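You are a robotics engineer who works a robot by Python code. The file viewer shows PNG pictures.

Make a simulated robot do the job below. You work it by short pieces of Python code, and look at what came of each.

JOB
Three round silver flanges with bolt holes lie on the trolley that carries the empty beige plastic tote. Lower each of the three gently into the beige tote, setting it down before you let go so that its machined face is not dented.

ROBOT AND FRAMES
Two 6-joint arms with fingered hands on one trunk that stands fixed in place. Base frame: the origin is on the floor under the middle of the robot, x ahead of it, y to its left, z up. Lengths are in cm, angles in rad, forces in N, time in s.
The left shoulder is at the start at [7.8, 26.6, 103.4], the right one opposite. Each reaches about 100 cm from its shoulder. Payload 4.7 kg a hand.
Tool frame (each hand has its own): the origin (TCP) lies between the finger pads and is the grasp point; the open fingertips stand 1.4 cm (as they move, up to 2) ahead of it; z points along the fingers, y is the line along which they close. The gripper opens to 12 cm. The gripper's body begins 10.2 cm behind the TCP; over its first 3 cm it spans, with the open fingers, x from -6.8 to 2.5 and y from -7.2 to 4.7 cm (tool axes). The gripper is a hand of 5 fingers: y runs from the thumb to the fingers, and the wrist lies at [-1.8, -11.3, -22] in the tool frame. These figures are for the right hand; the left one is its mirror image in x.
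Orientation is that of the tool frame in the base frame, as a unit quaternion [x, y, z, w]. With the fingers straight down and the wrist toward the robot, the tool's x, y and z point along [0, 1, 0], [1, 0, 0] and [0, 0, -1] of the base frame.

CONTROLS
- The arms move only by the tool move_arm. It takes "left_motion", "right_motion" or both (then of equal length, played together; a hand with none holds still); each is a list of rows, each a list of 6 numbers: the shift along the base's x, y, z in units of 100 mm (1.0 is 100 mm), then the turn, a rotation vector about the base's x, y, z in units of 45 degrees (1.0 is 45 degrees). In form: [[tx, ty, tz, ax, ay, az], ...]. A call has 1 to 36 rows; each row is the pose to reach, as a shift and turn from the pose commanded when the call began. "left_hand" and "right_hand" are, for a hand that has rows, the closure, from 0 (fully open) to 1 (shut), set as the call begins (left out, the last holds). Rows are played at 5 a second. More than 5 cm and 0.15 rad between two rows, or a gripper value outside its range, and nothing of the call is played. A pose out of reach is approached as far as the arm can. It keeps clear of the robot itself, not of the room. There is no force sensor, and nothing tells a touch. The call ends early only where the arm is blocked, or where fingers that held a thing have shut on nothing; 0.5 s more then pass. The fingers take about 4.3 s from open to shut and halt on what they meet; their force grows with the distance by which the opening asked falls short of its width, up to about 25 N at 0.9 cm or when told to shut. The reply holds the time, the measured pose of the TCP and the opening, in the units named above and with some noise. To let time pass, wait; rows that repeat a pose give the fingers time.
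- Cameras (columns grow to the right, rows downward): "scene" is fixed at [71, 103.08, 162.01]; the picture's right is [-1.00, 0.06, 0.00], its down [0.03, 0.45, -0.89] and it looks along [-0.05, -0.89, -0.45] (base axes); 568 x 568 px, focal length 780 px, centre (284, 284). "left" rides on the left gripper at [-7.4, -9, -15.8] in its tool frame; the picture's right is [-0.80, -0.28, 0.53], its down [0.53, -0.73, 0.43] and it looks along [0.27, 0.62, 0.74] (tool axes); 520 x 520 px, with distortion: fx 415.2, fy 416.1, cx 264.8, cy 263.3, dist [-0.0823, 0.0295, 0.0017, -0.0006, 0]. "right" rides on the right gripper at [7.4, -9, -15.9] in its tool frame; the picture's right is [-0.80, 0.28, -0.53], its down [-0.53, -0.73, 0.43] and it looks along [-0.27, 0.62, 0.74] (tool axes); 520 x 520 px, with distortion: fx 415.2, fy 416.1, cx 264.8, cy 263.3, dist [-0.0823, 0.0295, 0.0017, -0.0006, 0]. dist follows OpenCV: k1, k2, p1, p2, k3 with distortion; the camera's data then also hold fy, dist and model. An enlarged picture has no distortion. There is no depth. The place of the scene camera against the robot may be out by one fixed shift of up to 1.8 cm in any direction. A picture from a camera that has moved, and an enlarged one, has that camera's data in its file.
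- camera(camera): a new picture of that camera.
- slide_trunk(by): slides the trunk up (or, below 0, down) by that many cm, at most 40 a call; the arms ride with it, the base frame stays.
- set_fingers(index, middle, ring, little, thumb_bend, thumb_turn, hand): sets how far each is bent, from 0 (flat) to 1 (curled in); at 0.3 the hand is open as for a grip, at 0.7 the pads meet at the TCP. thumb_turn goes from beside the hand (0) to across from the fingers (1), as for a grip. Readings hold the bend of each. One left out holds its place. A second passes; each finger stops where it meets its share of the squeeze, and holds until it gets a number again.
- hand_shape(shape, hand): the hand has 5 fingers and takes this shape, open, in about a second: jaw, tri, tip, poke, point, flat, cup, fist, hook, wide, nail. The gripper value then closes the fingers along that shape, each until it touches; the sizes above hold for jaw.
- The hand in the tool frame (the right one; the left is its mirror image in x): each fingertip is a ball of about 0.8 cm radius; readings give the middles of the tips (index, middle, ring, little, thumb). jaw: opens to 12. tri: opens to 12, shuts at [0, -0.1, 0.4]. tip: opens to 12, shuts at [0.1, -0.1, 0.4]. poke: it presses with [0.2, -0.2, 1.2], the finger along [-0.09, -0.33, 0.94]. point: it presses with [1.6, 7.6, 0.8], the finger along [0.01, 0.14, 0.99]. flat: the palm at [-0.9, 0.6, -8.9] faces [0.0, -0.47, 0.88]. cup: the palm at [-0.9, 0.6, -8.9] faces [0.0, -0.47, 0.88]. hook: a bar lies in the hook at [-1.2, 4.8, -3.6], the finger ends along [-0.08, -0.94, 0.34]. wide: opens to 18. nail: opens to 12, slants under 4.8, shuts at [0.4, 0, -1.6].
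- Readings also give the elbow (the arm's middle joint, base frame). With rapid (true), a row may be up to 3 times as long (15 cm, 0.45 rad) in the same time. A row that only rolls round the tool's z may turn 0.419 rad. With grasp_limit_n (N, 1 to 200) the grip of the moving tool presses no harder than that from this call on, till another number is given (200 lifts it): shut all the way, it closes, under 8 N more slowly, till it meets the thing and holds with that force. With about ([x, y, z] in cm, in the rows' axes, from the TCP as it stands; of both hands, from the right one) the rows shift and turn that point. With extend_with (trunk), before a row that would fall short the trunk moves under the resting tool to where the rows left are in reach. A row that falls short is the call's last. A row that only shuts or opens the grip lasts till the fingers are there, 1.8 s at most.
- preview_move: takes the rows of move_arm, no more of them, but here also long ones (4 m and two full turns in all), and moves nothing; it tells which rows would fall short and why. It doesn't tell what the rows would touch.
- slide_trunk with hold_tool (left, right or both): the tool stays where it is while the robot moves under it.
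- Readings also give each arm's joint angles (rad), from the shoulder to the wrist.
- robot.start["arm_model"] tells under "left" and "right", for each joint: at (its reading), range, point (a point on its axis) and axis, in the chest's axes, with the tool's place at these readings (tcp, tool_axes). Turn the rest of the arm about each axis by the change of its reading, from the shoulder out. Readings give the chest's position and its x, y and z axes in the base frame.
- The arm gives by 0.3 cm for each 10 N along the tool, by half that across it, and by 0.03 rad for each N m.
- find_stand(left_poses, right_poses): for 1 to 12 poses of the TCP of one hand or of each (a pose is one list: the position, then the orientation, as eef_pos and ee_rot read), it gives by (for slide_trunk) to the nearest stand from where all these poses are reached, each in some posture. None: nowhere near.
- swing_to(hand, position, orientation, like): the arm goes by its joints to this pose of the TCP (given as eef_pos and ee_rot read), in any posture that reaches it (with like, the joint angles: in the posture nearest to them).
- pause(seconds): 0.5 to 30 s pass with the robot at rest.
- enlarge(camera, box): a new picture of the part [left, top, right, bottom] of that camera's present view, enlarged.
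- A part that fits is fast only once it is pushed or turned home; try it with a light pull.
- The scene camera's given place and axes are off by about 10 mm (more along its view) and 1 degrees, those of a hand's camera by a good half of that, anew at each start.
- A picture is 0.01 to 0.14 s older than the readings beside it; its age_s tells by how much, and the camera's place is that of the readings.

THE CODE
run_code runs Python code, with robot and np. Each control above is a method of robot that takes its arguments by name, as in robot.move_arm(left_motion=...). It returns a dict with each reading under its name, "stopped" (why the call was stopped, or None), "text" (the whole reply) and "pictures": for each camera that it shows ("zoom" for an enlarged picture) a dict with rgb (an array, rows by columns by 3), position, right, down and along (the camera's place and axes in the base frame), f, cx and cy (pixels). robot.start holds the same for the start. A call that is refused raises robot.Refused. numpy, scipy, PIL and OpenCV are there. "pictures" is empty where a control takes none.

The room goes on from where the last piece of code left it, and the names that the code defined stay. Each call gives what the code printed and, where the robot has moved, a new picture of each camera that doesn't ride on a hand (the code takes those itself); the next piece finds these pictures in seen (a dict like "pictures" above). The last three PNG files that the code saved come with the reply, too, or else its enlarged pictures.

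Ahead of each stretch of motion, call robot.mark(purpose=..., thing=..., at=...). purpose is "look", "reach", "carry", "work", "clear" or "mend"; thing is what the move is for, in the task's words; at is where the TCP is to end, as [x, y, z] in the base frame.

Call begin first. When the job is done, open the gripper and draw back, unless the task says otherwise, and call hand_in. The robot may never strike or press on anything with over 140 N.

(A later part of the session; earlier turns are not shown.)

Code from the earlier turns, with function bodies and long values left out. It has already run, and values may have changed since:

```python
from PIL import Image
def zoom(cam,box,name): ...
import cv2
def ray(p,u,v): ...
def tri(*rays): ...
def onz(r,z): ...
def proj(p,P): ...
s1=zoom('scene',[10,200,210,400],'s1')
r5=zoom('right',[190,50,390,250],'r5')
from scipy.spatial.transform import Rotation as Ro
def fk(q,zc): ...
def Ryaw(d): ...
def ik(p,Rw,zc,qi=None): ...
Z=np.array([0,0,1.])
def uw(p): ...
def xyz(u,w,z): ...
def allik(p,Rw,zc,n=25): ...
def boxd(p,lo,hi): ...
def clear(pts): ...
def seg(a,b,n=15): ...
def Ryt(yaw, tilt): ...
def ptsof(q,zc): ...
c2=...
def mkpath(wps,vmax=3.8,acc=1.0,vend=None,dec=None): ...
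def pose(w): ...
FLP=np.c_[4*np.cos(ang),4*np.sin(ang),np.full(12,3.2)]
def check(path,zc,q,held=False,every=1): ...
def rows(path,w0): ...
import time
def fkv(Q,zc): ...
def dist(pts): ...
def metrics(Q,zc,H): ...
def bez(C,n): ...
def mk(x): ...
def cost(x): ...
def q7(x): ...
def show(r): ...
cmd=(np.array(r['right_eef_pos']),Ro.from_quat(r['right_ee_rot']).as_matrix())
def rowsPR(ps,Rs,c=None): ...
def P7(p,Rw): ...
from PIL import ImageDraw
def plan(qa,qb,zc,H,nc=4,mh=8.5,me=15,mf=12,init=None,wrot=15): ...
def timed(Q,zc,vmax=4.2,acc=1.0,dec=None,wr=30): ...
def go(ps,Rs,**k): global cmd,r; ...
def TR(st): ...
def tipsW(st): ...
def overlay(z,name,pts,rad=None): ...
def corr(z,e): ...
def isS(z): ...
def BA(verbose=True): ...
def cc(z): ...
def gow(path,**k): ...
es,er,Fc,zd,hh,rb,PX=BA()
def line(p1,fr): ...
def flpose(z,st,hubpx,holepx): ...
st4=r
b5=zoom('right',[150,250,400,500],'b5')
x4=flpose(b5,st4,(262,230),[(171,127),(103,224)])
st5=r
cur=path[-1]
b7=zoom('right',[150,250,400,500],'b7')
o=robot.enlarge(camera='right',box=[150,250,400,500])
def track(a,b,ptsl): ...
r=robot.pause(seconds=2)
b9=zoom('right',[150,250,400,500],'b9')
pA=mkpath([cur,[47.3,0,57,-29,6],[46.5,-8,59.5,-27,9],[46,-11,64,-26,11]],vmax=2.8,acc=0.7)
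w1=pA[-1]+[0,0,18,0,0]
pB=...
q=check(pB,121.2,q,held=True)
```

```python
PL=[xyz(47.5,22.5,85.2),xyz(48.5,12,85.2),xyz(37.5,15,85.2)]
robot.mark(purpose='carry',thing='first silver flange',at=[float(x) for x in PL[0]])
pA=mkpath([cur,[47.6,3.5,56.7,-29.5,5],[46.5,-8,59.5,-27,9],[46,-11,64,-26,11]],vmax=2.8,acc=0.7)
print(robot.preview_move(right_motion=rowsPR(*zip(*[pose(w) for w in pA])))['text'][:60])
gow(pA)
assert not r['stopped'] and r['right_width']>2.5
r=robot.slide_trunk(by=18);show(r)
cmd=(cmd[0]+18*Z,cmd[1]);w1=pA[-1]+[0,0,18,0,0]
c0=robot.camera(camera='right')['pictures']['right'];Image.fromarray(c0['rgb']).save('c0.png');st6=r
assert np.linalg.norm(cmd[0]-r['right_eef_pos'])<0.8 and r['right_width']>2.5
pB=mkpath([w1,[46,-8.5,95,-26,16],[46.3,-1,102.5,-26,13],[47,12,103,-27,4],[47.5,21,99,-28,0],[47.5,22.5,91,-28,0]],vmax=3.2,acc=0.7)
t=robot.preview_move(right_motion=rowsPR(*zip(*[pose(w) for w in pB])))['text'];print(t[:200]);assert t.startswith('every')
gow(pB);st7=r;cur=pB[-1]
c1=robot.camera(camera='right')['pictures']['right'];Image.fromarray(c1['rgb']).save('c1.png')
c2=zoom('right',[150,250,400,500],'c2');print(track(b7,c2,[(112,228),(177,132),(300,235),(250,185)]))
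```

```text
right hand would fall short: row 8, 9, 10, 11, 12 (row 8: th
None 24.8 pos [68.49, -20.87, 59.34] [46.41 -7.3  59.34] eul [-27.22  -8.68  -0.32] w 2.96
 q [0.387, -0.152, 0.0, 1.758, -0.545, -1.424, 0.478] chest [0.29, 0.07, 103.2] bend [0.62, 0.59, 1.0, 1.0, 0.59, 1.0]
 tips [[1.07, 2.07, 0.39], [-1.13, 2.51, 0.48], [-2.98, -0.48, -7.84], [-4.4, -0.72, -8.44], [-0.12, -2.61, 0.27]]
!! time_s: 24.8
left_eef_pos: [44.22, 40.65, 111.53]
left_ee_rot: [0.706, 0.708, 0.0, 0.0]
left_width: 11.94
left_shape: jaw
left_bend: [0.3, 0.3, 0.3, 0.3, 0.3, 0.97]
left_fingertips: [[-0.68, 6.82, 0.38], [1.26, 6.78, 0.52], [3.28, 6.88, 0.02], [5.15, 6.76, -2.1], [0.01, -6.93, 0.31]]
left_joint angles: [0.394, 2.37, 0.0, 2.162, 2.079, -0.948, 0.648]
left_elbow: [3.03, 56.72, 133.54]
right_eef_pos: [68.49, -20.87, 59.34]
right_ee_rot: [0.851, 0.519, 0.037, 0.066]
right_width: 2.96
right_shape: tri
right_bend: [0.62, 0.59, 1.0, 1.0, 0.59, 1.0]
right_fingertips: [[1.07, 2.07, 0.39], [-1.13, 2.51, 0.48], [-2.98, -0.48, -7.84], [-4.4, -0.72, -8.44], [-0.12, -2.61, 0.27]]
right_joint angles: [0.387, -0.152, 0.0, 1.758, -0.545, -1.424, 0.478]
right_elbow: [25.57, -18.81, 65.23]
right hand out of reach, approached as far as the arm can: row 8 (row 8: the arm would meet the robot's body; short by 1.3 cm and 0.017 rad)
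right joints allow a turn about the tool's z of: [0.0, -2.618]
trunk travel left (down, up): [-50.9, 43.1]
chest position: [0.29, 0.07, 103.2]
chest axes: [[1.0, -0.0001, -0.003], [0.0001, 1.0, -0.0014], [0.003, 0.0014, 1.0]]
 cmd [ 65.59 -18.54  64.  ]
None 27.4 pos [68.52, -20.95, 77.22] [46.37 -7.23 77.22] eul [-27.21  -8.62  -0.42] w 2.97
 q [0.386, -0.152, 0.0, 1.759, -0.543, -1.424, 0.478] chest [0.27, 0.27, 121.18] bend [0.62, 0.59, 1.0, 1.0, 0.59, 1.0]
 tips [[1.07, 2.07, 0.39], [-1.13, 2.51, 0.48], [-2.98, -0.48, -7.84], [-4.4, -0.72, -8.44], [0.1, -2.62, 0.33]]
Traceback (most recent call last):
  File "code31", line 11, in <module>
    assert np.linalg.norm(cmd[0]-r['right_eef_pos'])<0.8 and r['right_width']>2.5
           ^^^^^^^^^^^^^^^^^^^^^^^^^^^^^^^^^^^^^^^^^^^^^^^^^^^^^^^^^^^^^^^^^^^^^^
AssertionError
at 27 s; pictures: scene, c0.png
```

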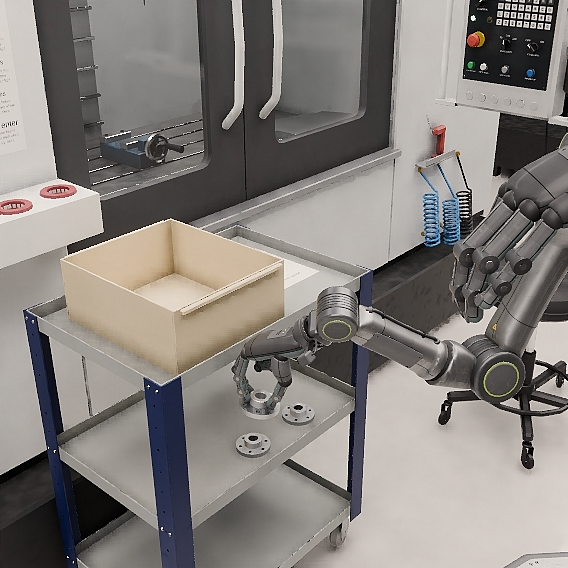

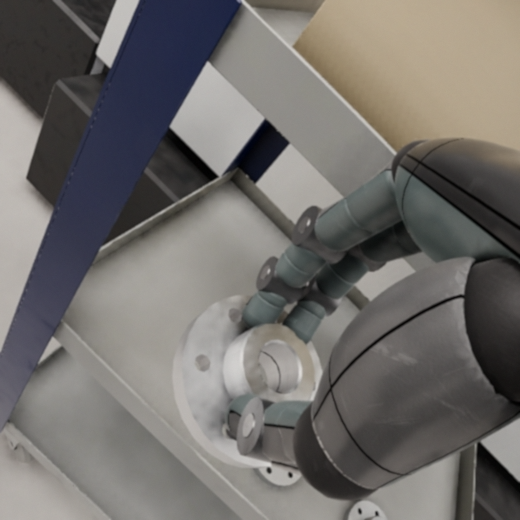

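```python
st6=r
cmd=TR(r);cur=np.r_[uw(cmd[0]),-27.2,8.6]
s1b=zoom('scene',[10,200,210,400],'s1b');print('trolley shift px',track(s1,s1b,[(466,317),(429,530),(143,167),(45,315)]))
c2=zoom('right',[150,250,400,500],'c2')
c3=zoom('scene',[210,310,330,430],'c3')
pB=mkpath([cur,[43,-9.8,81.5,-22,11],[42,-9.3,93,-20,15],[43,-2,102.5,-21,13],[46,12,103,-25,4],[47.5,21,99,-28,0],[47.5,22.5,91,-28,0]],vmax=3.0,acc=0.7)
q=check(pB,121.2,np.array(r['right_joint angles']),held=True)
def prev(path): return robot.preview_move(right_motion=rowsPR(*zip(*[pose(w) for w in path])))['text'].split('\n')[0]
print(prev(pB))
```

```text
trolley shift px [[-0.06  0.08]
 [-0.    0.  ]
 [-0.04 -0.01]
 [ 0.01 -0.  ]]
0 [ 46.1  -7.4  77.4 -26.8   8.7]  [ 0.38 -0.15  1.76 -0.53 -1.42  0.47] hand toplip 2.2 cam toplip 21.5 arm handle 22.9 fl top 6.7
1 [ 45.5  -8.   77.9 -25.9   9.1]  [ 0.37 -0.15  1.8  -0.53 -1.43  0.44] hand toplip 2.8 cam toplip 22.3 arm handle 23.5 fl top 6.5
2 [ 44.5  -8.8  78.9 -24.4   9.7]  [ 0.34 -0.16  1.87 -0.51 -1.44  0.39] hand toplip 3.6 cam toplip 23.5 arm handle 24.4 fl top 6.3
3 [ 43.3  -9.7  80.6 -22.5  10.6]  [ 0.32 -0.17  1.95 -0.5  -1.47  0.32] hand toplip 4.6 cam toplip 25.2 arm handle 25.5 fl top 6.0
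4 [ 42.7  -9.8  83.3 -21.4  11.9]  [ 0.33 -0.17  2.02 -0.48 -1.52  0.28] hand toplip 5.8 cam handle 26.0 arm handle 26.4 fl top 5.4
5 [ 42.3  -9.7  86.2 -20.7  13.2]  [ 0.36 -0.15  2.08 -0.48 -1.58  0.24] hand toplip 7.0 cam handle 26.5 arm handle 27.3 fl toplip 5.3
6 [ 42.1  -9.6  89.1 -20.3  14.3]  [ 0.4  -0.14  2.13 -0.47 -1.64  0.22] hand handle 7.0 cam handle 27.0 arm handle 28.4 fl toplip 5.7
7 [ 42.   -9.4  92.1 -20.   14.9]  [ 0.46 -0.12  2.16 -0.46 -1.72  0.21] hand handle 6.9 cam handle 27.8 arm handle 29.5 fl toplip 7.4
8 [ 42.   -8.8  95.  -20.   14.9]  [ 0.53 -0.07  2.18 -0.44 -1.81  0.22] hand handle 7.5 cam handle 28.3 arm handle 29.8 fl handle 6.6
9 [ 42.2  -7.5  97.7 -20.2  14.6]  [ 0.6  -0.01  2.16 -0.39 -1.89  0.25] hand handle 7.1 cam handle 28.4 arm handle 28.5 fl handle 5.3
10 [ 42.4  -5.8 100.  -20.4  14.2]  [ 0.67  0.07  2.13 -0.33 -1.95  0.29] hand handle 6.5 cam handle 28.2 arm handle 26.4 fl handle 4.2
11 [ 42.8  -3.5 101.9 -20.8  13.5]  [ 0.73  0.15  2.08 -0.25 -1.98  0.35] hand handle 6.6 cam handle 27.8 arm toplip 23.5 fl handle 4.4
12 [ 43.2  -0.8 102.6 -21.2  12.5]  [ 0.77  0.22  1.99 -0.17 -1.96  0.4 ] hand handle 6.5 cam handle 26.3 arm toplip 21.5 fl handle 4.2
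13 [ 43.8   2.  102.8 -21.9  10.8]  [ 0.8   0.27  1.89 -0.1  -1.94  0.44] hand handle 6.1 cam handle 24.8 arm handle 19.8 fl handle 3.8
14 [ 44.4   4.7 102.9 -22.7   8.9]  [ 0.84  0.32  1.78 -0.05 -1.9   0.47] hand handle 5.8 cam handle 23.6 arm handle 18.4 fl handle 3.8
15 [ 45.    7.5 103.  -23.6   6.9]  [ 0.88  0.35  1.67  0.   -1.86  0.49] hand toteF 6.0 cam handle 22.7 arm handle 17.5 fl toteF 3.9
16 [ 45.6  10.2 103.  -24.4   5. ]  [ 0.93  0.38  1.54  0.04 -1.81  0.5 ] hand toteF 7.1 cam handle 22.3 arm handle 17.0 fl toteF 4.8
17 [ 46.2  13.  102.9 -25.3   3.5]  [ 0.98  0.41  1.4   0.06 -1.75  0.5 ] hand toteF 8.9 cam handle 22.1 arm handle 16.9 fl toteF 6.6
18 [ 46.7  15.7 102.3 -26.3   2.1]  [ 1.02  0.43  1.26  0.08 -1.68  0.5 ] hand toteL 9.6 cam toteF 21.7 arm handle 17.0 fl toteL 6.7
19 [ 47.1  18.3 101.2 -27.2   0.9]  [ 1.06  0.44  1.11  0.09 -1.6   0.49] hand toteL 8.6 cam toteF 21.0 arm handle 17.3 fl toteL 5.8
20 [ 47.5  20.7  99.5 -28.    0. ]  [ 1.1   0.44  0.96  0.09 -1.5   0.49] hand toteL 7.6 cam toteL 19.7 arm handle 17.5 fl toteL 4.9
21 [ 47.5  21.8  96.8 -28.    0. ]  [ 1.09  0.44  0.88  0.09 -1.42  0.48] hand toteL 7.0 cam toteL 17.0 arm handle 16.5 fl toteL 4.8
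22 [ 47.5  22.3  94.3 -28.    0. ]  [ 1.08  0.43  0.83  0.08 -1.36  0.48] hand toteL 6.0 cam toteL 14.7 arm handle 15.4 fl toteL 4.8
23 [ 47.5  22.5  92.5 -28.    0. ]  [ 1.07  0.42  0.81  0.08 -1.32  0.49] hand toteL 5.7 cam toteL 12.9 arm handle 14.5 fl toteL 4.8
24 [ 47.5  22.5  91.4 -28.    0. ]  [ 1.06  0.42  0.79  0.07 -1.29  0.49] hand toteL 5.7 cam toteL 11.9 arm handle 13.9 fl toteL 4.8
25 [ 47.5  22.5  91.  -28.    0. ]  [ 1.06  0.42  0.79  0.07 -1.29  0.49] hand toteL 5.7 cam toteL 11.5 arm handle 13.6 fl toteL 4.8
right hand would fall short: row 2, 3, 4, 5, 6, 7, 8 (row 2: the arm would meet the robot's body; short by 0.9 cm and 0.017 rad; another posture of the arm reaches the last pose; with extend_with the robot looks for a place from which the rows are in reach)
at 27 s; pictures: scene, s1b.png, c2.png, c3.png
```

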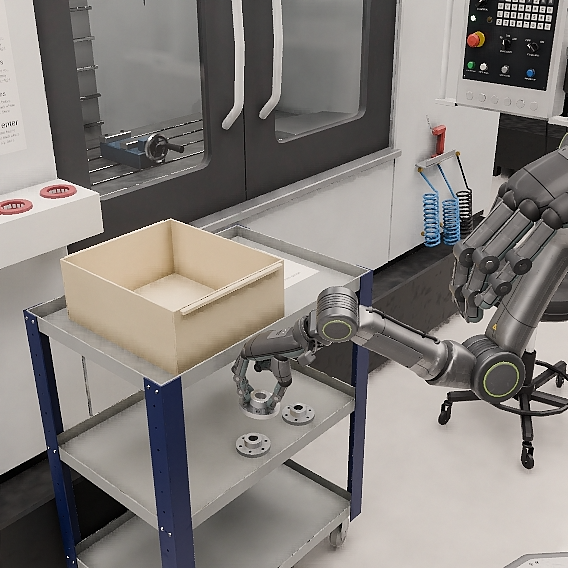

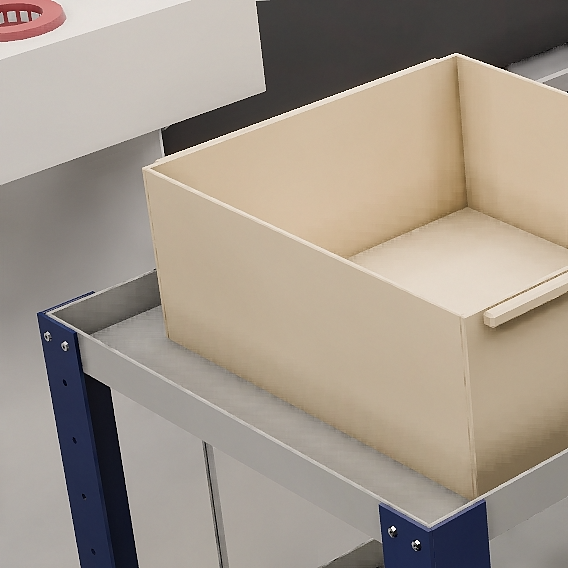

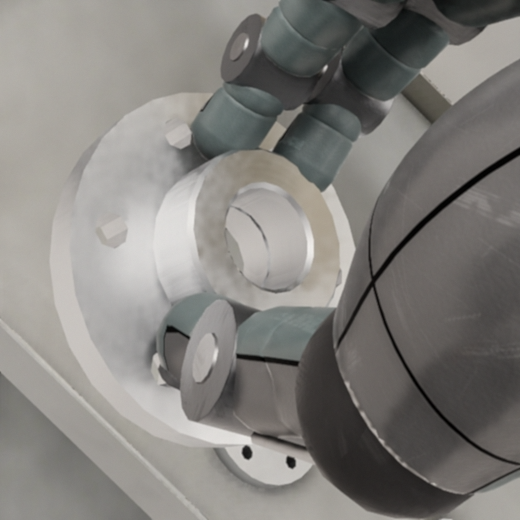

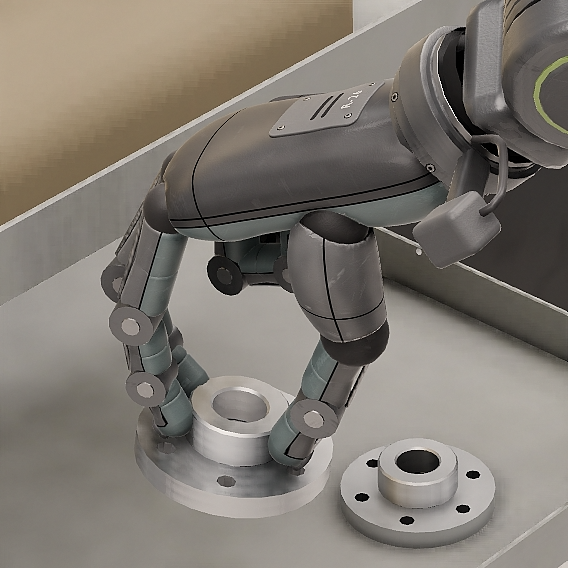

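```python
def run(path,**k):
    global cur
    t=prev(path);assert t.startswith('every'),t
    gow(path,**k);cur=path[-1]
    assert not r['stopped'] and np.linalg.norm(cmd[0]-r['right_eef_pos'])<1.0
pB=mkpath([cur,[41.5,-9.2,81.5,-21,10],[40.5,-9,93,-19,15],[42.5,-2,102.5,-20,13.5],[46,12,103,-25,4],[47.5,21,99,-28,0],[47.5,22.5,91,-28,0]],vmax=3.0,acc=0.7)
q=check(pB,121.2,np.array(r['right_joint angles']),held=True,every=2)
robot.mark(purpose='carry',thing='first silver flange',at=[float(x) for x in PL[0]])
run(pB);st7=r
c1=robot.camera(camera='right')['pictures']['right'];Image.fromarray(c1['rgb']).save('c1.png')
c4=zoom('right',[150,250,400,500],'c4')
c5=zoom('scene',[60,150,300,390],'c5')
```

```text
0 [ 46.1  -7.4  77.4 -26.8   8.6]  [ 0.38 -0.15  1.76 -0.53 -1.42  0.47] hand top 2.1 cam toplip 21.4 arm handle 22.8 fl top 6.7
2 [ 44.1  -8.2  78.5 -24.3   9. ]  [ 0.34 -0.14  1.86 -0.49 -1.45  0.4 ] hand toplip 3.0 cam toplip 22.8 arm handle 23.6 fl top 6.2
4 [ 41.4  -9.2  82.2 -20.7  10.3]  [ 0.32 -0.12  2.02 -0.42 -1.54  0.29] hand toplip 4.5 cam handle 25.1 arm handle 25.1 fl top 5.0
6 [ 40.7  -9.1  87.8 -19.4  13.3]  [ 0.37 -0.09  2.14 -0.41 -1.65  0.23] hand handle 6.6 cam handle 26.2 arm handle 27.2 fl toplip 4.8
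8 [ 40.5  -9.   93.5 -19.   15. ]  [ 0.47 -0.06  2.21 -0.4  -1.79  0.21] hand handle 6.9 cam handle 27.9 arm handle 29.4 fl handle 7.1
10 [ 41.2  -6.7  98.8 -19.3  14.6]  [ 0.62  0.06  2.18 -0.32 -1.94  0.27] hand handle 6.7 cam handle 28.3 arm handle 27.1 fl handle 4.6
12 [ 42.4  -2.4 102.4 -19.9  13.6]  [ 0.73  0.19  2.07 -0.19 -1.98  0.37] hand handle 6.6 cam handle 27.3 arm toplip 22.2 fl handle 4.4
14 [ 43.8   2.9 102.8 -21.5  10.6]  [ 0.81  0.29  1.87 -0.07 -1.92  0.45] hand handle 5.9 cam handle 24.4 arm handle 19.3 fl handle 3.8
16 [ 45.1   8.1 103.  -23.5   6.6]  [ 0.89  0.36  1.64  0.01 -1.85  0.49] hand toteF 6.2 cam handle 22.6 arm handle 17.3 fl toteF 4.0
18 [ 46.3  13.5 102.9 -25.5   3.2]  [ 0.98  0.41  1.38  0.07 -1.74  0.5 ] hand toteF 9.2 cam handle 22.0 arm handle 16.9 fl toteF 7.0
20 [ 47.2  18.7 101.  -27.4   0.8]  [ 1.07  0.44  1.09  0.09 -1.58  0.49] hand toteL 8.5 cam toteF 20.9 arm handle 17.3 fl toteL 5.6
22 [ 47.5  21.9  96.5 -28.    0. ]  [ 1.09  0.44  0.87  0.09 -1.41  0.48] hand toteL 7.0 cam toteL 16.8 arm handle 16.4 fl toteL 4.8
24 [ 47.5  22.5  92.5 -28.    0. ]  [ 1.07  0.42  0.81  0.08 -1.32  0.49] hand toteL 5.7 cam toteL 12.9 arm handle 14.5 fl toteL 4.8
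26 [ 47.5  22.5  91.  -28.    0. ]  [ 1.06  0.42  0.79  0.07 -1.29  0.49] hand toteL 5.7 cam toteL 11.5 arm handle 13.6 fl toteL 4.8
None 34.3 pos [90.38, -41.09, 91.17] [47.59 22.47 91.17] eul [-27.74  -0.2    0.55] w 2.97
 q [1.037, 0.421, 0.0, 0.848, 0.082, -1.312, 0.494] chest [0.51, 0.12, 121.24] bend [0.62, 0.59, 1.0, 1.0, 0.59, 1.0]
 tips [[1.07, 2.07, 0.39], [-1.13, 2.51, 0.48], [-2.98, -0.48, -7.84], [-4.4, -0.72, -8.44], [-0.15, -2.57, 0.29]]
 cmd [ 90.34 -41.17  91.  ]
at 34 s; pictures: scene, c1.png, c4.png, c5.png
```

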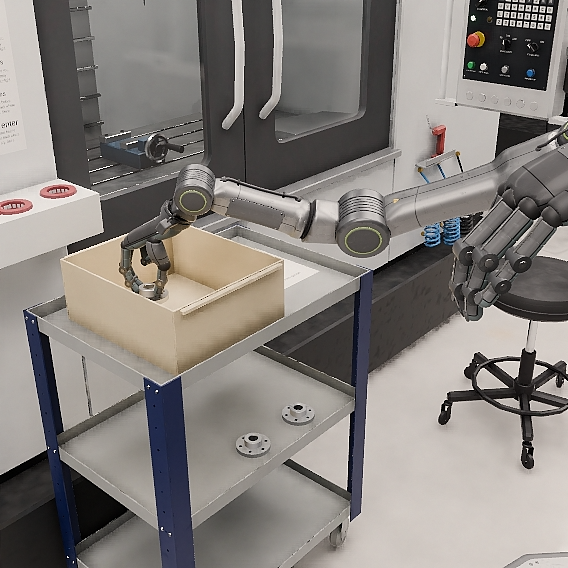

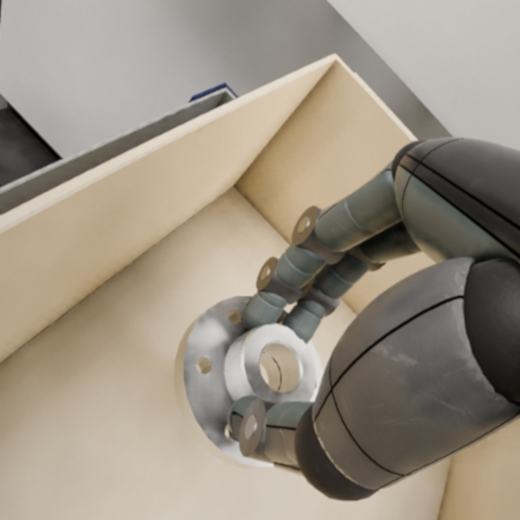

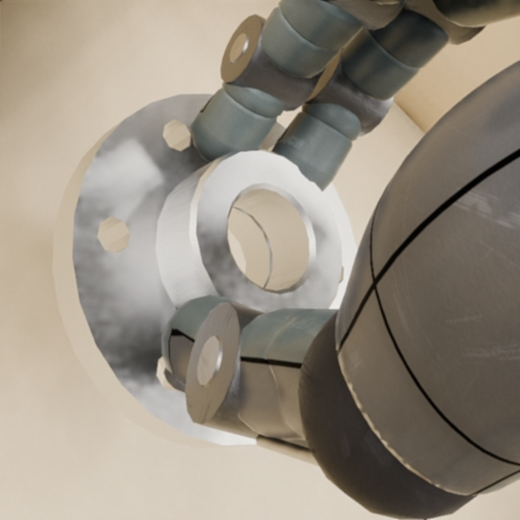

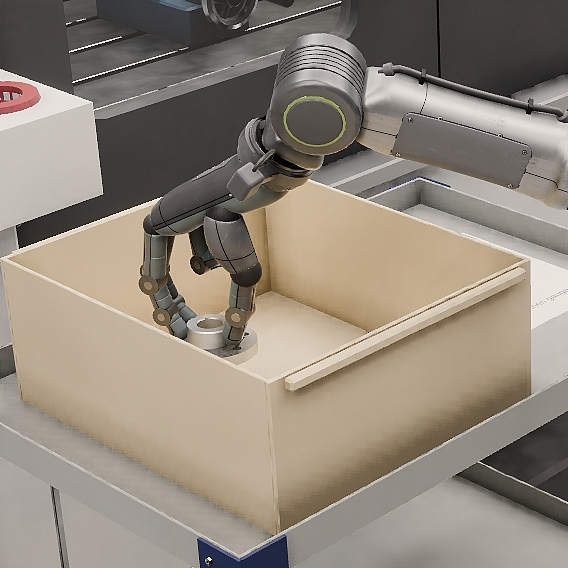

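```python
c6=zoom('right',[190,40,370,220],'c6')
c7=zoom('scene',[115,250,185,320],'c7');overlay(cc(c7),'c7',tipsW(st7)[[0,1,4]],0.8)
c8=zoom('right',[0,0,520,520],'c8')
```

```text
c7 164.9 321.8 31.9
c7 199.5 287.2 31.5
c7 349.1 332.3 32.1
at 34 s; pictures: c6.png, c7.png, c8.png
```

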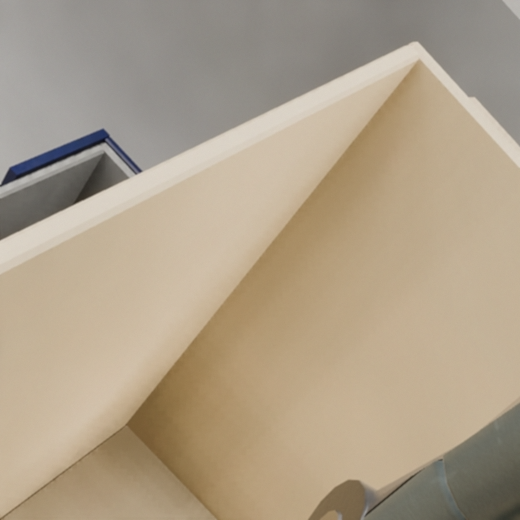

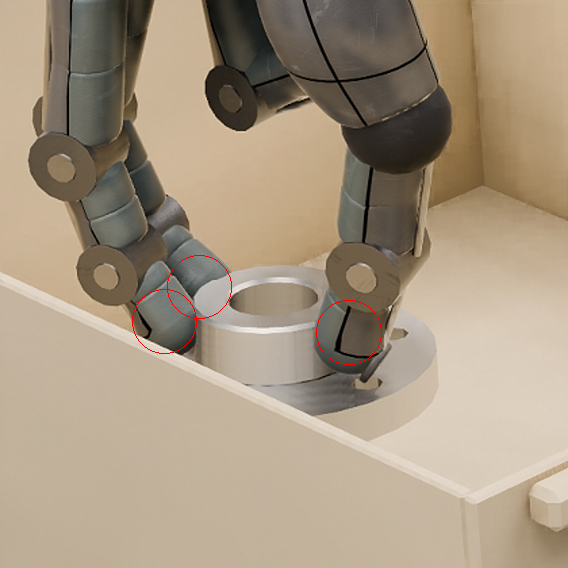

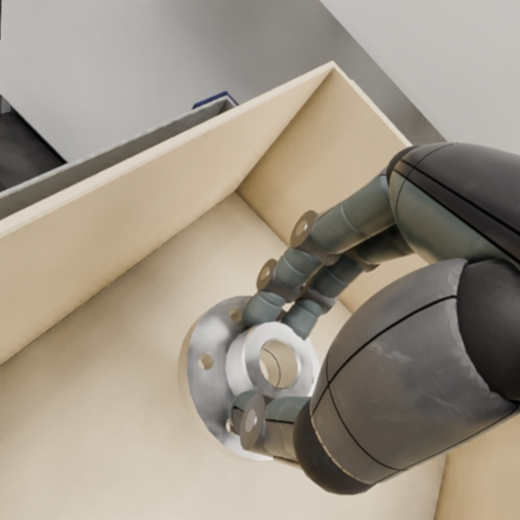

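```python
Ct,e=tri(ray(cc(c6),417,42),ray(cc(r5),330,78),ray(cc(s1),143,167));print('C top',uw(Ct),e)
Ci=onz(ray(cc(c6),419,58),Ct[2]);print('C in',uw(Ci))
Cf,e=tri(ray(cc(c6),127,425),(Ci,Z));print('C floor by wall',uw(Cf),e)
Cf,e=tri(ray(cc(c6),127,425),ray(cc(r5),240,191));print('C floor tri',uw(Cf),e)
for zz in (82.4,82.7,83,83.3):
    print(zz,'D',uw(onz(ray(cc(c7),484,186),zz)),'left edge',uw(onz(ray(cc(c8),0,366),zz)),uw(onz(ray(cc(c8),120,277),zz)),'right edge',uw(onz(ray(cc(c8),440,485),zz)),'C',uw(onz(ray(cc(c6),127,425),zz)))
print('left rim in',uw(onz(ray(cc(c8),0,233),Ct[2])), 'D rim',uw(onz(ray(cc(s1),457,57),Ct[2])))
x7=flpose(c4,st7,(272,239),[(177,135),(114,235)])
p,Rw=TR(st7);h,e=tri(ray(cc(c4),272,239),ray(cc(c7),273,296));print(Rw.T@(h-p),e)
def drawfl(z,st,x,name):
    p,Rw=TR(st);Rf=Ro.from_rotvec([x[3],x[4],0]).as_matrix();im=Image.fromarray(z['rgb']);d=ImageDraw.Draw(im);a=np.linspace(0,2*np.pi,60)
    for rad,zz in ((2.03,0.12),(3.96,hh),(3.96,hh+0.98)):
        d.line([tuple(t) for t in proj(cc(z),(np.c_[rad*np.cos(a),rad*np.sin(a),np.full(60,zz)]@Rf.T+x[:3])@Rw.T+p)],fill='red')
    im.save(name+'.png')
drawfl(c4,st7,x7,'o1');drawfl(c7,st7,x7,'o2');drawfl(b5,st4,x4,'o3')
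```

```text
C top [56.82 38.   96.26] [np.float64(0.04230563829855373), np.float64(0.04283578349910099), np.float64(0.04601427775525514)]
C in [56.45 37.53 96.26]
C floor by wall [56.42 37.54 82.91] [np.float64(0.03258637959765558), np.float64(0.03258637959767575)]
C floor tri [56.35 37.49 83.08] [np.float64(0.08774393202952077), np.float64(0.08774393202948884)]
82.4 D [27.12 37.97 82.4 ] left edge [56.44 16.28 82.4 ] [56.43 24.46 82.4 ] right edge [27.15 31.57 82.4 ] C [56.48 38.1  82.4 ]
82.7 D [27.53 37.48 82.7 ] left edge [56.38 16.22 82.7 ] [56.37 24.3  82.7 ] right edge [27.46 31.32 82.7 ] C [56.43 37.77 82.7 ]
83 D [27.94 36.98 83.  ] left edge [56.33 16.17 83.  ] [56.32 24.14 83.  ] right edge [27.77 31.08 83.  ] C [56.37 37.44 83.  ]
83.3 D [28.36 36.49 83.3 ] left edge [56.27 16.12 83.3 ] [56.26 23.99 83.3 ] right edge [28.08 30.83 83.3 ] C [56.31 37.12 83.3 ]
left rim in [56.49 15.8  96.26] D rim [27.77 37.14 96.26]
hub top in tool [-0.43 -0.22 -0.26] tilt deg [1.09 3.59] res 0.0
[-0.54 -0.11 -0.06] [np.float64(0.0076051455424559575), np.float64(0.0076051455424487055)]
at 34 s; pictures: o1.png, o2.png, o3.png
```

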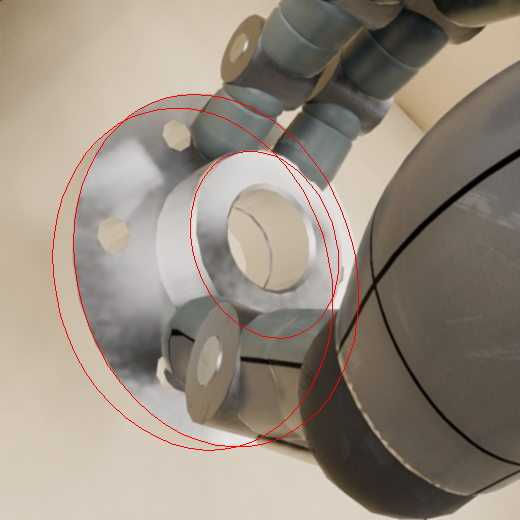

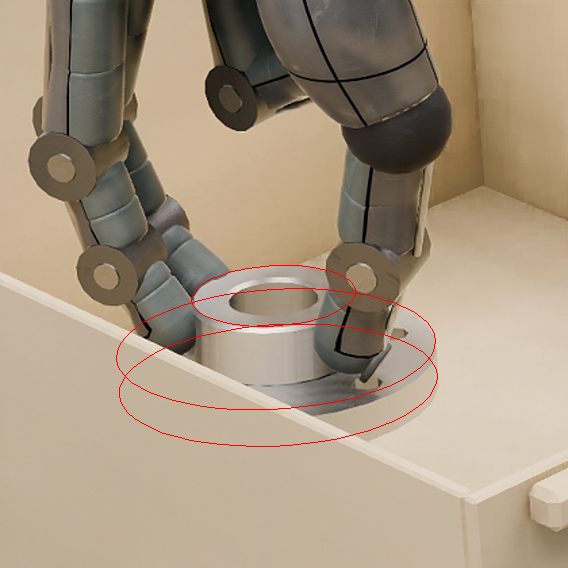

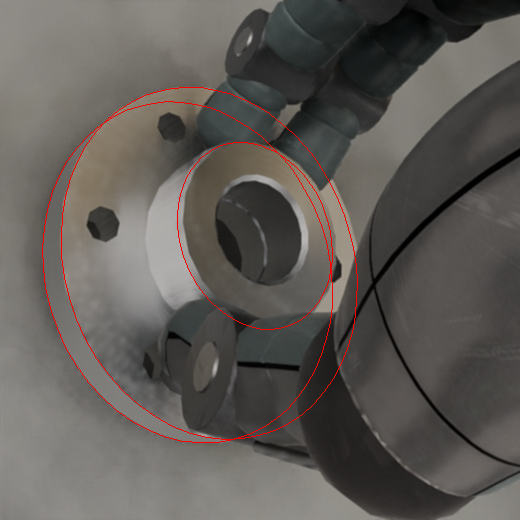

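```python
robot.mark(purpose='carry',thing='first silver flange',at=[float(x) for x in xyz(47.5,22.5,84.9)])
zs=[90.6,89.7,88.6,87.6,86.8,86.2,85.8,85.5,85.3,85.1,84.95,84.85]
run(np.array([[47.5,22.5,z_,-28,0] for z_ in zs]));st8=r
d1=zoom('right',[150,250,400,500],'d1');print(track(c4,d1,[(114,235),(177,135),(300,235),(250,185)]))
d2=zoom('right',[190,0,410,220],'d2')
```

```text
None 36.9 pos [90.33, -41.02, 85.05] [47.6  22.39 85.05] eul [-27.74  -0.2    0.55] w 2.97
 q [0.995, 0.391, 0.0, 0.766, 0.058, -1.189, 0.51] chest [0.5, 0.12, 121.24] bend [0.62, 0.59, 1.0, 1.0, 0.59, 1.0]
 tips [[1.07, 2.07, 0.39], [-1.13, 2.51, 0.48], [-2.98, -0.48, -7.84], [-4.4, -0.72, -8.44], [-0.15, -2.57, 0.29]]
 cmd [ 90.34 -41.17  84.85]
[[ 24.88 -19.18]
 [  9.32 -24.91]
 [ -0.26  -5.57]
 [ -0.19   1.13]]
at 37 s; pictures: scene, d1.png, d2.png
```

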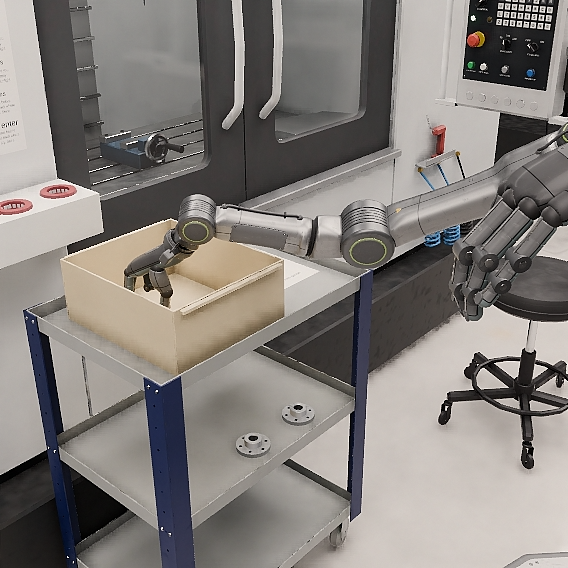

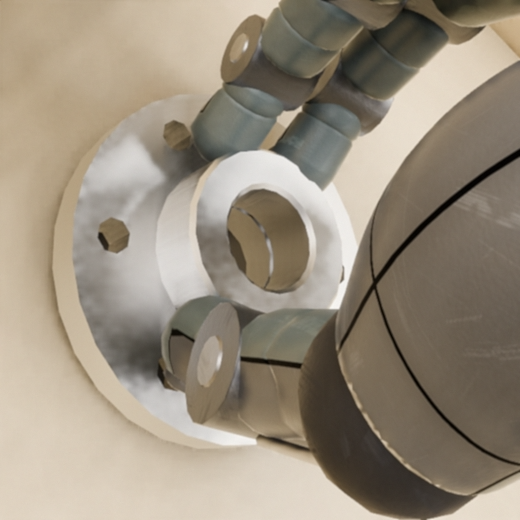

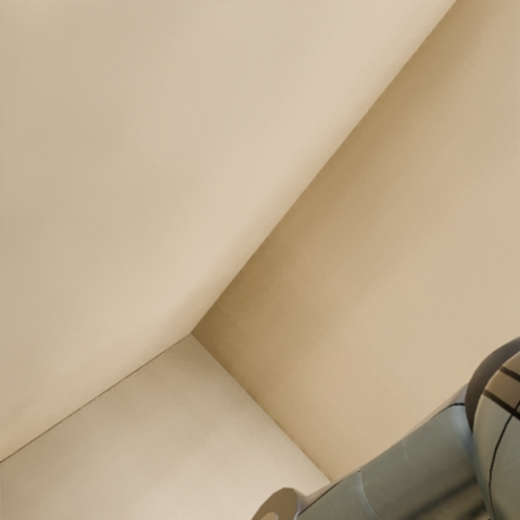

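```python
Cf,e=tri(ray(cc(c6),127,425),ray(cc(d2),191,333));print(uw(Cf),e, uw(tri(ray(cc(d2),191,333),(Ci,Z))[0]))
robot.mark(purpose='carry',thing='first silver flange',at=[float(x) for x in xyz(47.5,22.5,84.6)])
run(np.array([[47.5,22.5,z_,-28,0] for z_ in (84.72,84.6,84.5)]));st9=r
d3=zoom('right',[150,250,400,500],'d3')
d4=zoom('right',[190,0,410,220],'d4');print(track(d2,d4,[(191,333)]), proj(cc(d4),Cf)-proj(cc(d2),Cf))
print(track(d1,d3,[(114,235),(177,135),(300,235),(250,185)]))
```

```text
[56.51 37.69 82.76] [np.float64(0.09696372068464051), np.float64(0.09696372068463556)] [56.51 37.52 82.87]
None 37.7 pos [90.38, -41.11, 84.89] [47.57 22.49 84.89] eul [-27.74  -0.34   0.33] w 2.98
 q [0.995, 0.391, 0.0, 0.757, 0.056, -1.18, 0.51] chest [0.47, 0.15, 121.24] bend [0.62, 0.6, 1.0, 1.0, 0.59, 1.0]
 tips [[1.07, 2.07, 0.39], [-1.07, 2.56, 0.36], [-2.98, -0.48, -7.84], [-4.4, -0.72, -8.44], [0.06, -2.57, 0.32]]
 cmd [ 90.34 -41.17  84.5 ]
[[ 1.17 -3.22]] [ 2.17 -7.74]
[[-0.37  1.12]
 [ 1.53  3.14]
 [ 0.72 -1.4 ]
 [-1.55 -0.3 ]]
at 38 s; pictures: scene, d3.png, d4.png
```

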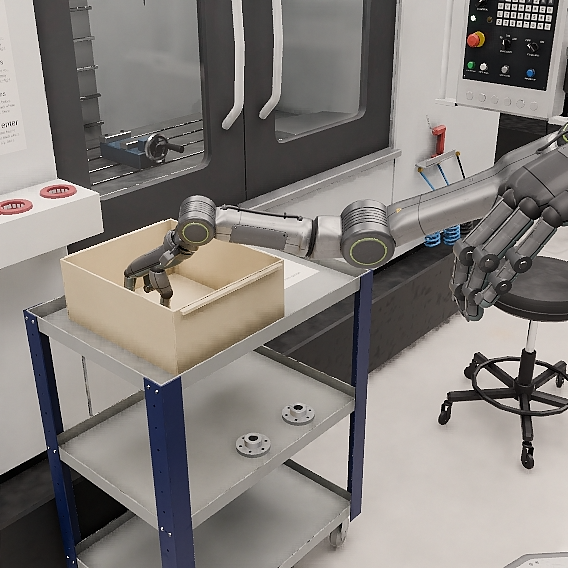

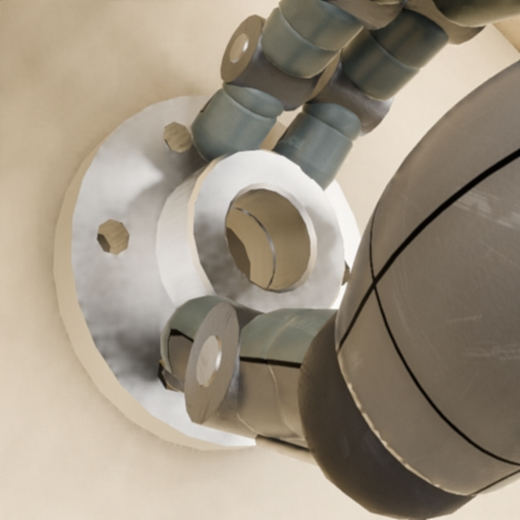

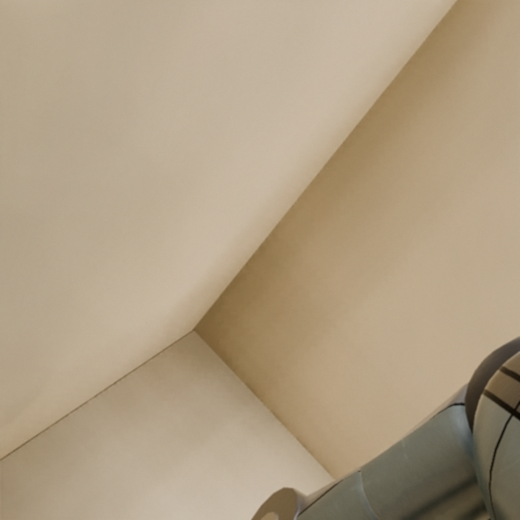

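```python
robot.mark(purpose='clear',thing='first silver flange',at=[float(x) for x in xyz(47.5,21,99)])
run(np.array([cur]),right_hand=0.38)
d5=zoom('right',[150,250,400,500],'d5')
HO=np.array([[1,4.6,0.5],[-1.1,4.6,0.5],[0,-4.7,0.5],[1.5,6.5,-4],[-2,6.5,-4],[1.5,4.5,-9],[-6,4.5,-9],[-5,3,-5],[7.4,-9,-15.9],[0,-6,-10]]);HP2=HO
f2=uw([Fc[1,0],Fc[1,1],0]);f3=uw([Fc[2,0],Fc[2,1],0]);print(f2,f3)
for f_ in (f2,f3):
  for yaw in (-30,-40,-45,-55):
    check([np.array([f_[0],f_[1],z_,yaw,0]) for z_ in (53.6,50.9)],121.2,[0.4,0.3,0,0.9,0,-0.7,0.6])
pC=mkpath([cur,[47.5,22.3,89,-28,0],[47,18,97.5,-27,1],[43.5,3,101.3,-22,10],[39,-9,94,-19,16],[35,-12,78,-26,11],[32.3,-9,62,-37,6],[31.8,1.5,56.6,-42,2.5],[f2[0],f2[1],53.6,-42,0]],vmax=4.2,acc=1.0,dec=0.55)
q=check(pC,121.2,np.array(r['right_joint angles']));print(len(pC));print(prev(pC[-36:]))
```

```text
None 39.7 pos [90.32, -41.1, 84.68] [47.54 22.44 84.68] eul [-27.84  -0.2    0.55] w 7.61
 q [0.993, 0.389, 0.0, 0.752, 0.058, -1.175, 0.51] chest [0.47, 0.14, 121.24] bend [0.45, 0.45, 0.95, 0.97, 0.44, 0.99]
 tips [[1.14, 4.58, 0.46], [-0.97, 4.66, 0.36], [-2.99, -0.89, -6.61], [-4.32, -0.95, -7.4], [-0.04, -4.75, 0.41]]
 cmd [ 90.34 -41.17  84.5 ]
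[31.93  8.72  0.  ] [15.95  8.76  0.  ]
0 [ 31.9   8.7  53.6 -30.    0. ]  [ 0.4   0.26  0.98 -0.12 -0.84  0.67] hand midlip 3.8 cam top 12.1 arm top 6.1
1 [ 31.9   8.7  50.9 -30.    0. ]  [ 0.43  0.25  0.85 -0.15 -0.74  0.7 ] hand mid 1.7 cam top 14.8 arm top 8.4
0 [ 31.9   8.7  53.6 -40.    0. ]  [ 0.42  0.24  0.96 -0.25 -0.91  0.89] hand midlip 3.7 cam top 12.0 arm top 6.4
1 [ 31.9   8.7  50.9 -40.    0. ]  [ 0.45  0.23  0.82 -0.29 -0.81  0.94] hand mid 1.7 cam top 14.7 arm top 8.7
0 [ 31.9   8.7  53.6 -45.    0. ]  [ 0.44  0.22  0.94 -0.3  -0.95  0.99] hand midlip 3.7 cam top 12.0 arm top 6.4
1 [ 31.9   8.7  50.9 -45.    0. ]  [ 0.47  0.22  0.8  -0.34 -0.85  1.05] hand mid 1.7 cam top 14.7 arm top 8.8
0 [ 31.9   8.7  53.6 -55.    0. ]  [ 0.48  0.2   0.88 -0.39 -1.04  1.19] hand midlip 3.8 cam top 12.0 arm top 6.5
1 [ 31.9   8.7  50.9 -55.    0. ]  [ 0.52  0.2   0.73 -0.43 -0.93  1.25] hand mid 1.7 cam top 14.7 arm top 8.7
0 [ 15.9   8.8  53.6 -30.    0. ]  [ 0.14  0.45  1.25  0.12 -0.84  0.58] hand midlip 3.9 cam top 12.1 arm top 6.1
1 [ 15.9   8.8  50.9 -30.    0. ]  [ 0.16  0.43  1.14  0.1  -0.75  0.57] hand mid 1.7 cam top 14.8 arm postR 6.5
0 [ 15.9   8.8  53.6 -40.    0. ]  [ 0.15  0.42  1.25 -0.02 -0.92  0.79] hand midlip 3.7 cam top 12.0 arm top 6.3
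1 [ 15.9   8.8  50.9 -40.    0. ]  [ 0.17  0.4   1.15 -0.05 -0.84  0.8 ] hand mid 1.7 cam top 14.7 arm postR 8.4
0 [ 15.9   8.8  53.6 -45.    0. ]  [ 0.16  0.41  1.25 -0.08 -0.97  0.89] hand midlip 3.7 cam top 12.0 arm top 6.4
1 [ 15.9   8.8  50.9 -45.    0. ]  [ 0.18  0.39  1.14 -0.11 -0.89  0.91] hand mid 1.7 cam top 14.7 arm top 9.0
0 [ 15.9   8.8  53.6 -55.    0. ]  [ 0.19  0.38  1.23 -0.18 -1.07  1.07] hand midlip 3.8 cam top 12.0 arm top 6.5
1 [ 15.9   8.8  50.9 -55.    0. ]  [ 0.21  0.36  1.12 -0.21 -0.98  1.1 ] hand mid 1.7 cam top 14.7 arm top 9.0
0 [ 47.5  22.5  85.1 -28.    0. ]  [ 1.03  0.39  0.69  0.05 -1.15  0.51] hand top 2.4 cam toteL 6.4 arm handle 10.0
1 [ 47.5  22.5  86.6 -28.    0. ]  [ 1.03  0.39  0.72  0.05 -1.19  0.5 ] hand top 3.9 cam toteL 7.6 arm handle 10.9
2 [ 47.5  22.3  89.  -28.    0. ]  [ 1.04  0.4   0.77  0.06 -1.25  0.5 ] hand toteL 5.4 cam toteL 9.7 arm handle 12.4
3 [ 47.4  21.5  92.3 -27.8   0.1]  [ 1.04  0.41  0.87  0.07 -1.35  0.5 ] hand toteL 5.4 cam toteL 12.7 arm handle 13.8
4 [ 47.2  19.6  95.8 -27.4   0.6]  [ 1.02  0.42  1.02  0.07 -1.48  0.5 ] hand toteL 6.6 cam toteF 16.1 arm handle 15.0
5 [ 46.8  16.6  98.3 -26.6   1.6]  [ 0.98  0.41  1.21  0.07 -1.6   0.5 ] hand toteL 7.2 cam toteF 17.8 arm handle 15.4
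6 [ 46.   13.   99.7 -25.4   3.6]  [ 0.93  0.39  1.41  0.05 -1.71  0.51] hand toteF 5.3 cam handle 18.8 arm handle 15.7
7 [ 45.2   9.4 100.6 -24.1   6. ]  [ 0.87  0.36  1.59  0.01 -1.79  0.5 ] hand toteF 3.5 cam handle 20.0 arm handle 16.6
8 [ 44.2   5.7 101.1 -22.8   8.4]  [ 0.82  0.32  1.76 -0.03 -1.86  0.48] hand handle 3.8 cam handle 21.7 arm handle 17.9
9 [ 43.2   2.  101.2 -21.7  10.6]  [ 0.77  0.27  1.91 -0.1  -1.92  0.44] hand toteF 5.7 cam handle 23.6 arm handle 19.8
10 [ 42.1  -1.6 100.1 -20.7  12.6]  [ 0.7   0.2   2.04 -0.18 -1.94  0.39] hand handle 4.4 cam handle 25.1 arm toplip 22.3
11 [ 41.   -4.9  98.3 -19.8  14.3]  [ 0.62  0.11  2.15 -0.27 -1.92  0.31] hand handle 3.7 cam handle 26.5 arm handle 25.6
12 [ 39.8  -7.8  95.8 -19.2  15.7]  [ 0.52  0.01  2.23 -0.36 -1.86  0.24] hand handle 5.4 cam handle 27.8 arm handle 28.6
13 [ 38.4  -9.6  92.4 -19.2  15.8]  [ 0.41 -0.06  2.27 -0.4  -1.77  0.19] hand handle 6.6 cam handle 28.2 arm handle 29.8
14 [ 37.4 -10.7  88.7 -20.5  14.9]  [ 0.32 -0.11  2.26 -0.44 -1.68  0.19] hand handle 7.3 cam handle 28.1 arm handle 29.4
15 [ 36.5 -11.4  85.  -22.2  13.5]  [ 0.23 -0.15  2.23 -0.46 -1.59  0.21] hand toplip 6.8 cam handle 28.0 arm handle 28.9
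16 [ 35.7 -11.9  81.2 -24.2  12.1]  [ 0.17 -0.17  2.18 -0.48 -1.5   0.25] hand toplip 6.1 cam toplip 27.6 arm handle 28.4
17 [ 34.9 -12.   77.4 -26.3  10.8]  [ 0.11 -0.18  2.12 -0.5  -1.43  0.3 ] hand toplip 6.0 cam toplip 26.3 arm handle 28.1
18 [ 34.2 -11.8  73.6 -28.6   9.7]  [ 0.07 -0.17  2.04 -0.51 -1.35  0.38] hand top 6.4 cam toplip 25.1 arm toplip 26.9
19 [ 33.5 -11.3  69.9 -31.1   8.7]  [ 0.05 -0.15  1.96 -0.52 -1.29  0.47] hand top 7.1 cam toplip 24.0 arm toplip 25.4
20 [ 32.9 -10.5  66.2 -33.7   7.6]  [ 0.05 -0.12  1.86 -0.54 -1.23  0.57] hand top 8.4 cam top 22.8 arm toplip 24.1
21 [ 32.4  -9.3  62.7 -36.5   6.3]  [ 0.06 -0.08  1.75 -0.54 -1.19  0.67] hand top 10.6 cam top 21.4 arm toplip 22.6
22 [ 32.1  -6.7  60.  -39.1   4.9]  [ 0.11 -0.02  1.62 -0.51 -1.18  0.77] hand midlip 8.2 cam top 18.9 arm top 19.7
23 [ 31.9  -3.3  58.5 -40.9   3.9]  [ 0.17  0.05  1.5  -0.46 -1.16  0.84] hand midlip 6.3 cam top 15.9 arm top 16.0
24 [ 31.8  -0.1  57.3 -41.8   3. ]  [ 0.23  0.1   1.39 -0.41 -1.13  0.89] hand midlip 6.4 cam top 13.6 arm top 12.8
25 [ 31.8   2.5  56.1 -42.    2.2]  [ 0.28  0.15  1.28 -0.37 -1.09  0.91] hand midlip 4.1 cam top 12.3 arm top 10.3
26 [ 31.8   4.7  55.2 -42.    1.4]  [ 0.33  0.18  1.18 -0.33 -1.04  0.92] hand midlip 2.6 cam top 11.8 arm top 8.4
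27 [ 31.9   6.4  54.5 -42.    0.8]  [ 0.37  0.2   1.09 -0.31 -1.    0.93] hand midlip 2.3 cam top 11.7 arm top 7.3
28 [ 31.9   7.6  54.  -42.    0.4]  [ 0.4   0.22  1.02 -0.29 -0.96  0.93] hand midlip 2.9 cam top 11.8 arm top 6.7
29 [ 31.9   8.4  53.7 -42.    0.1]  [ 0.42  0.23  0.97 -0.28 -0.94  0.93] hand midlip 3.4 cam top 11.9 arm top 6.4
30 [ 31.9   8.7  53.6 -42.    0. ]  [ 0.43  0.23  0.95 -0.27 -0.93  0.93] hand midlip 3.7 cam top 12.0 arm top 6.4
31
right hand would fall short: row 16, 17, 18, 19, 20, 21 (row 16: the arm would meet the robot's body; short by 1.5 cm and 0.017 rad; another posture of the arm reaches the last pose; with extend_with the robot looks for a place from which the rows are in reach)
at 40 s; pictures: scene, d5.png
```

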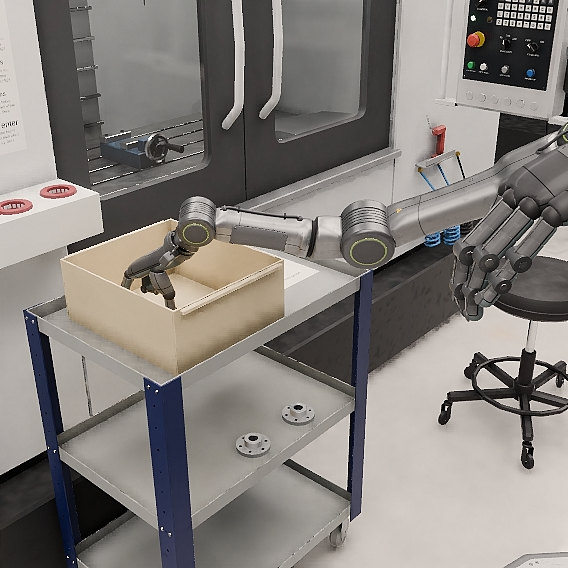

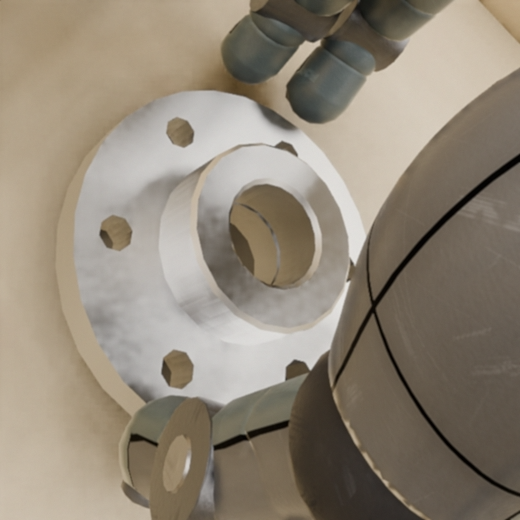

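```python
x=flpose(d5,r,(275,234),[(180,131),(116,233),(177,368)]);p,Rw=TR(r);G1=p+Rw@x[:3];print('placed 1 hub top',uw(G1))
pC=mkpath([cur,[47.5,22.3,89,-28,0],[46.5,18,98,-27,1],[42,3,102,-22,11],[36,-9,94,-20,16],[31,-11,78,-26,10],[30.3,-8,62,-35,5],[31.3,1.5,56.8,-38,2.5],[f2[0],f2[1],53.6,-38,0]],vmax=4.2,acc=1.0,dec=0.55)
q=check(pC,121.2,np.array(r['right_joint angles']),every=2)
robot.mark(purpose='reach',thing='second silver flange',at=[float(Fc[1,0]),float(Fc[1,1]),50.9])
run(pC);st10=r
e2=zoom('right',[150,250,400,500],'e2')
e3=zoom('scene',[200,320,380,500],'e3')
```

```text
hub top in tool [-0.33 -0.2  -0.37] tilt deg [-0.89  1.06] res 0.5
placed 1 hub top [47.16 22.35 85.05]
0 [ 47.5  22.5  85.1 -28.    0. ]  [ 1.03  0.39  0.69  0.05 -1.15  0.51] hand top 2.4 cam toteL 6.4 arm handle 10.0
2 [ 47.5  22.3  89.  -28.    0. ]  [ 1.04  0.4   0.77  0.06 -1.25  0.5 ] hand toteL 5.4 cam toteL 9.7 arm handle 12.4
4 [ 46.9  19.8  95.9 -27.4   0.5]  [ 1.02  0.43  1.02  0.08 -1.48  0.5 ] hand toteL 6.9 cam toteF 16.3 arm handle 15.0
6 [ 45.3  13.5 100.1 -25.5   3.6]  [ 0.93  0.41  1.41  0.06 -1.71  0.51] hand toteF 6.0 cam handle 19.2 arm handle 15.8
8 [ 43.2   6.4 101.8 -22.9   8.9]  [ 0.82  0.35  1.77 -0.01 -1.86  0.48] hand handle 4.3 cam handle 21.9 arm handle 17.8
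10 [ 40.5  -0.9 101.1 -21.2  12.8]  [ 0.7   0.25  2.06 -0.13 -1.97  0.41] hand toteF 5.4 cam handle 25.3 arm toplip 20.8
12 [ 37.6  -7.   96.9 -20.2  15.4]  [ 0.53  0.09  2.27 -0.3  -1.93  0.27] hand handle 4.9 cam handle 27.7 arm toplip 27.6
14 [ 34.3  -9.9  90.3 -20.7  15.2]  [ 0.32 -0.01  2.33 -0.36 -1.77  0.22] hand handle 6.5 cam handle 27.7 arm handle 29.4
16 [ 31.8 -10.8  82.9 -23.8  12. ]  [ 0.16 -0.05  2.27 -0.38 -1.61  0.27] hand toplip 5.7 cam handle 27.0 arm handle 27.8
18 [ 30.8 -10.9  75.1 -27.4   9.1]  [ 0.06 -0.07  2.13 -0.4  -1.44  0.37] hand top 5.0 cam toplip 24.4 arm toplip 26.3
20 [ 30.4  -9.8  67.5 -31.7   6.8]  [ 0.03 -0.05  1.93 -0.44 -1.29  0.52] hand top 6.8 cam top 22.0 arm toplip 23.0
22 [ 30.4  -6.6  60.5 -36.    4.4]  [ 0.08  0.02  1.68 -0.43 -1.18  0.7 ] hand midlip 8.6 cam top 18.8 arm top 19.2
24 [ 31.1  -0.1  57.5 -37.9   2.9]  [ 0.21  0.13  1.42 -0.35 -1.11  0.81] hand midlip 6.5 cam top 13.7 arm top 12.5
26 [ 31.6   4.7  55.3 -38.    1.5]  [ 0.31  0.19  1.2  -0.28 -1.01  0.84] hand midlip 2.7 cam top 11.9 arm top 8.2
28 [ 31.8   7.6  54.  -38.    0.4]  [ 0.39  0.23  1.03 -0.24 -0.93  0.85] hand midlip 2.9 cam top 11.9 arm top 6.6
30 [ 31.9   8.7  53.6 -38.   -0. ]  [ 0.42  0.24  0.96 -0.23 -0.9   0.85] hand midlip 3.7 cam top 12.1 arm top 6.3
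None 47.1 pos [69.6, -42.24, 53.82] [32.08  8.59 53.82] eul [-38.05  -0.2    0.41] w 7.61
 q [0.403, 0.241, 0.0, 1.002, -0.225, -0.909, 0.846] chest [0.45, 0.08, 121.2] bend [0.45, 0.45, 0.95, 0.97, 0.44, 0.99]
 tips [[1.14, 4.58, 0.46], [-0.97, 4.66, 0.36], [-2.99, -0.89, -6.61], [-4.37, -1.01, -7.41], [-0.04, -4.75, 0.41]]
 cmd [ 69.58 -42.44  53.6 ]
at 47 s; pictures: scene, e2.png, e3.png
```

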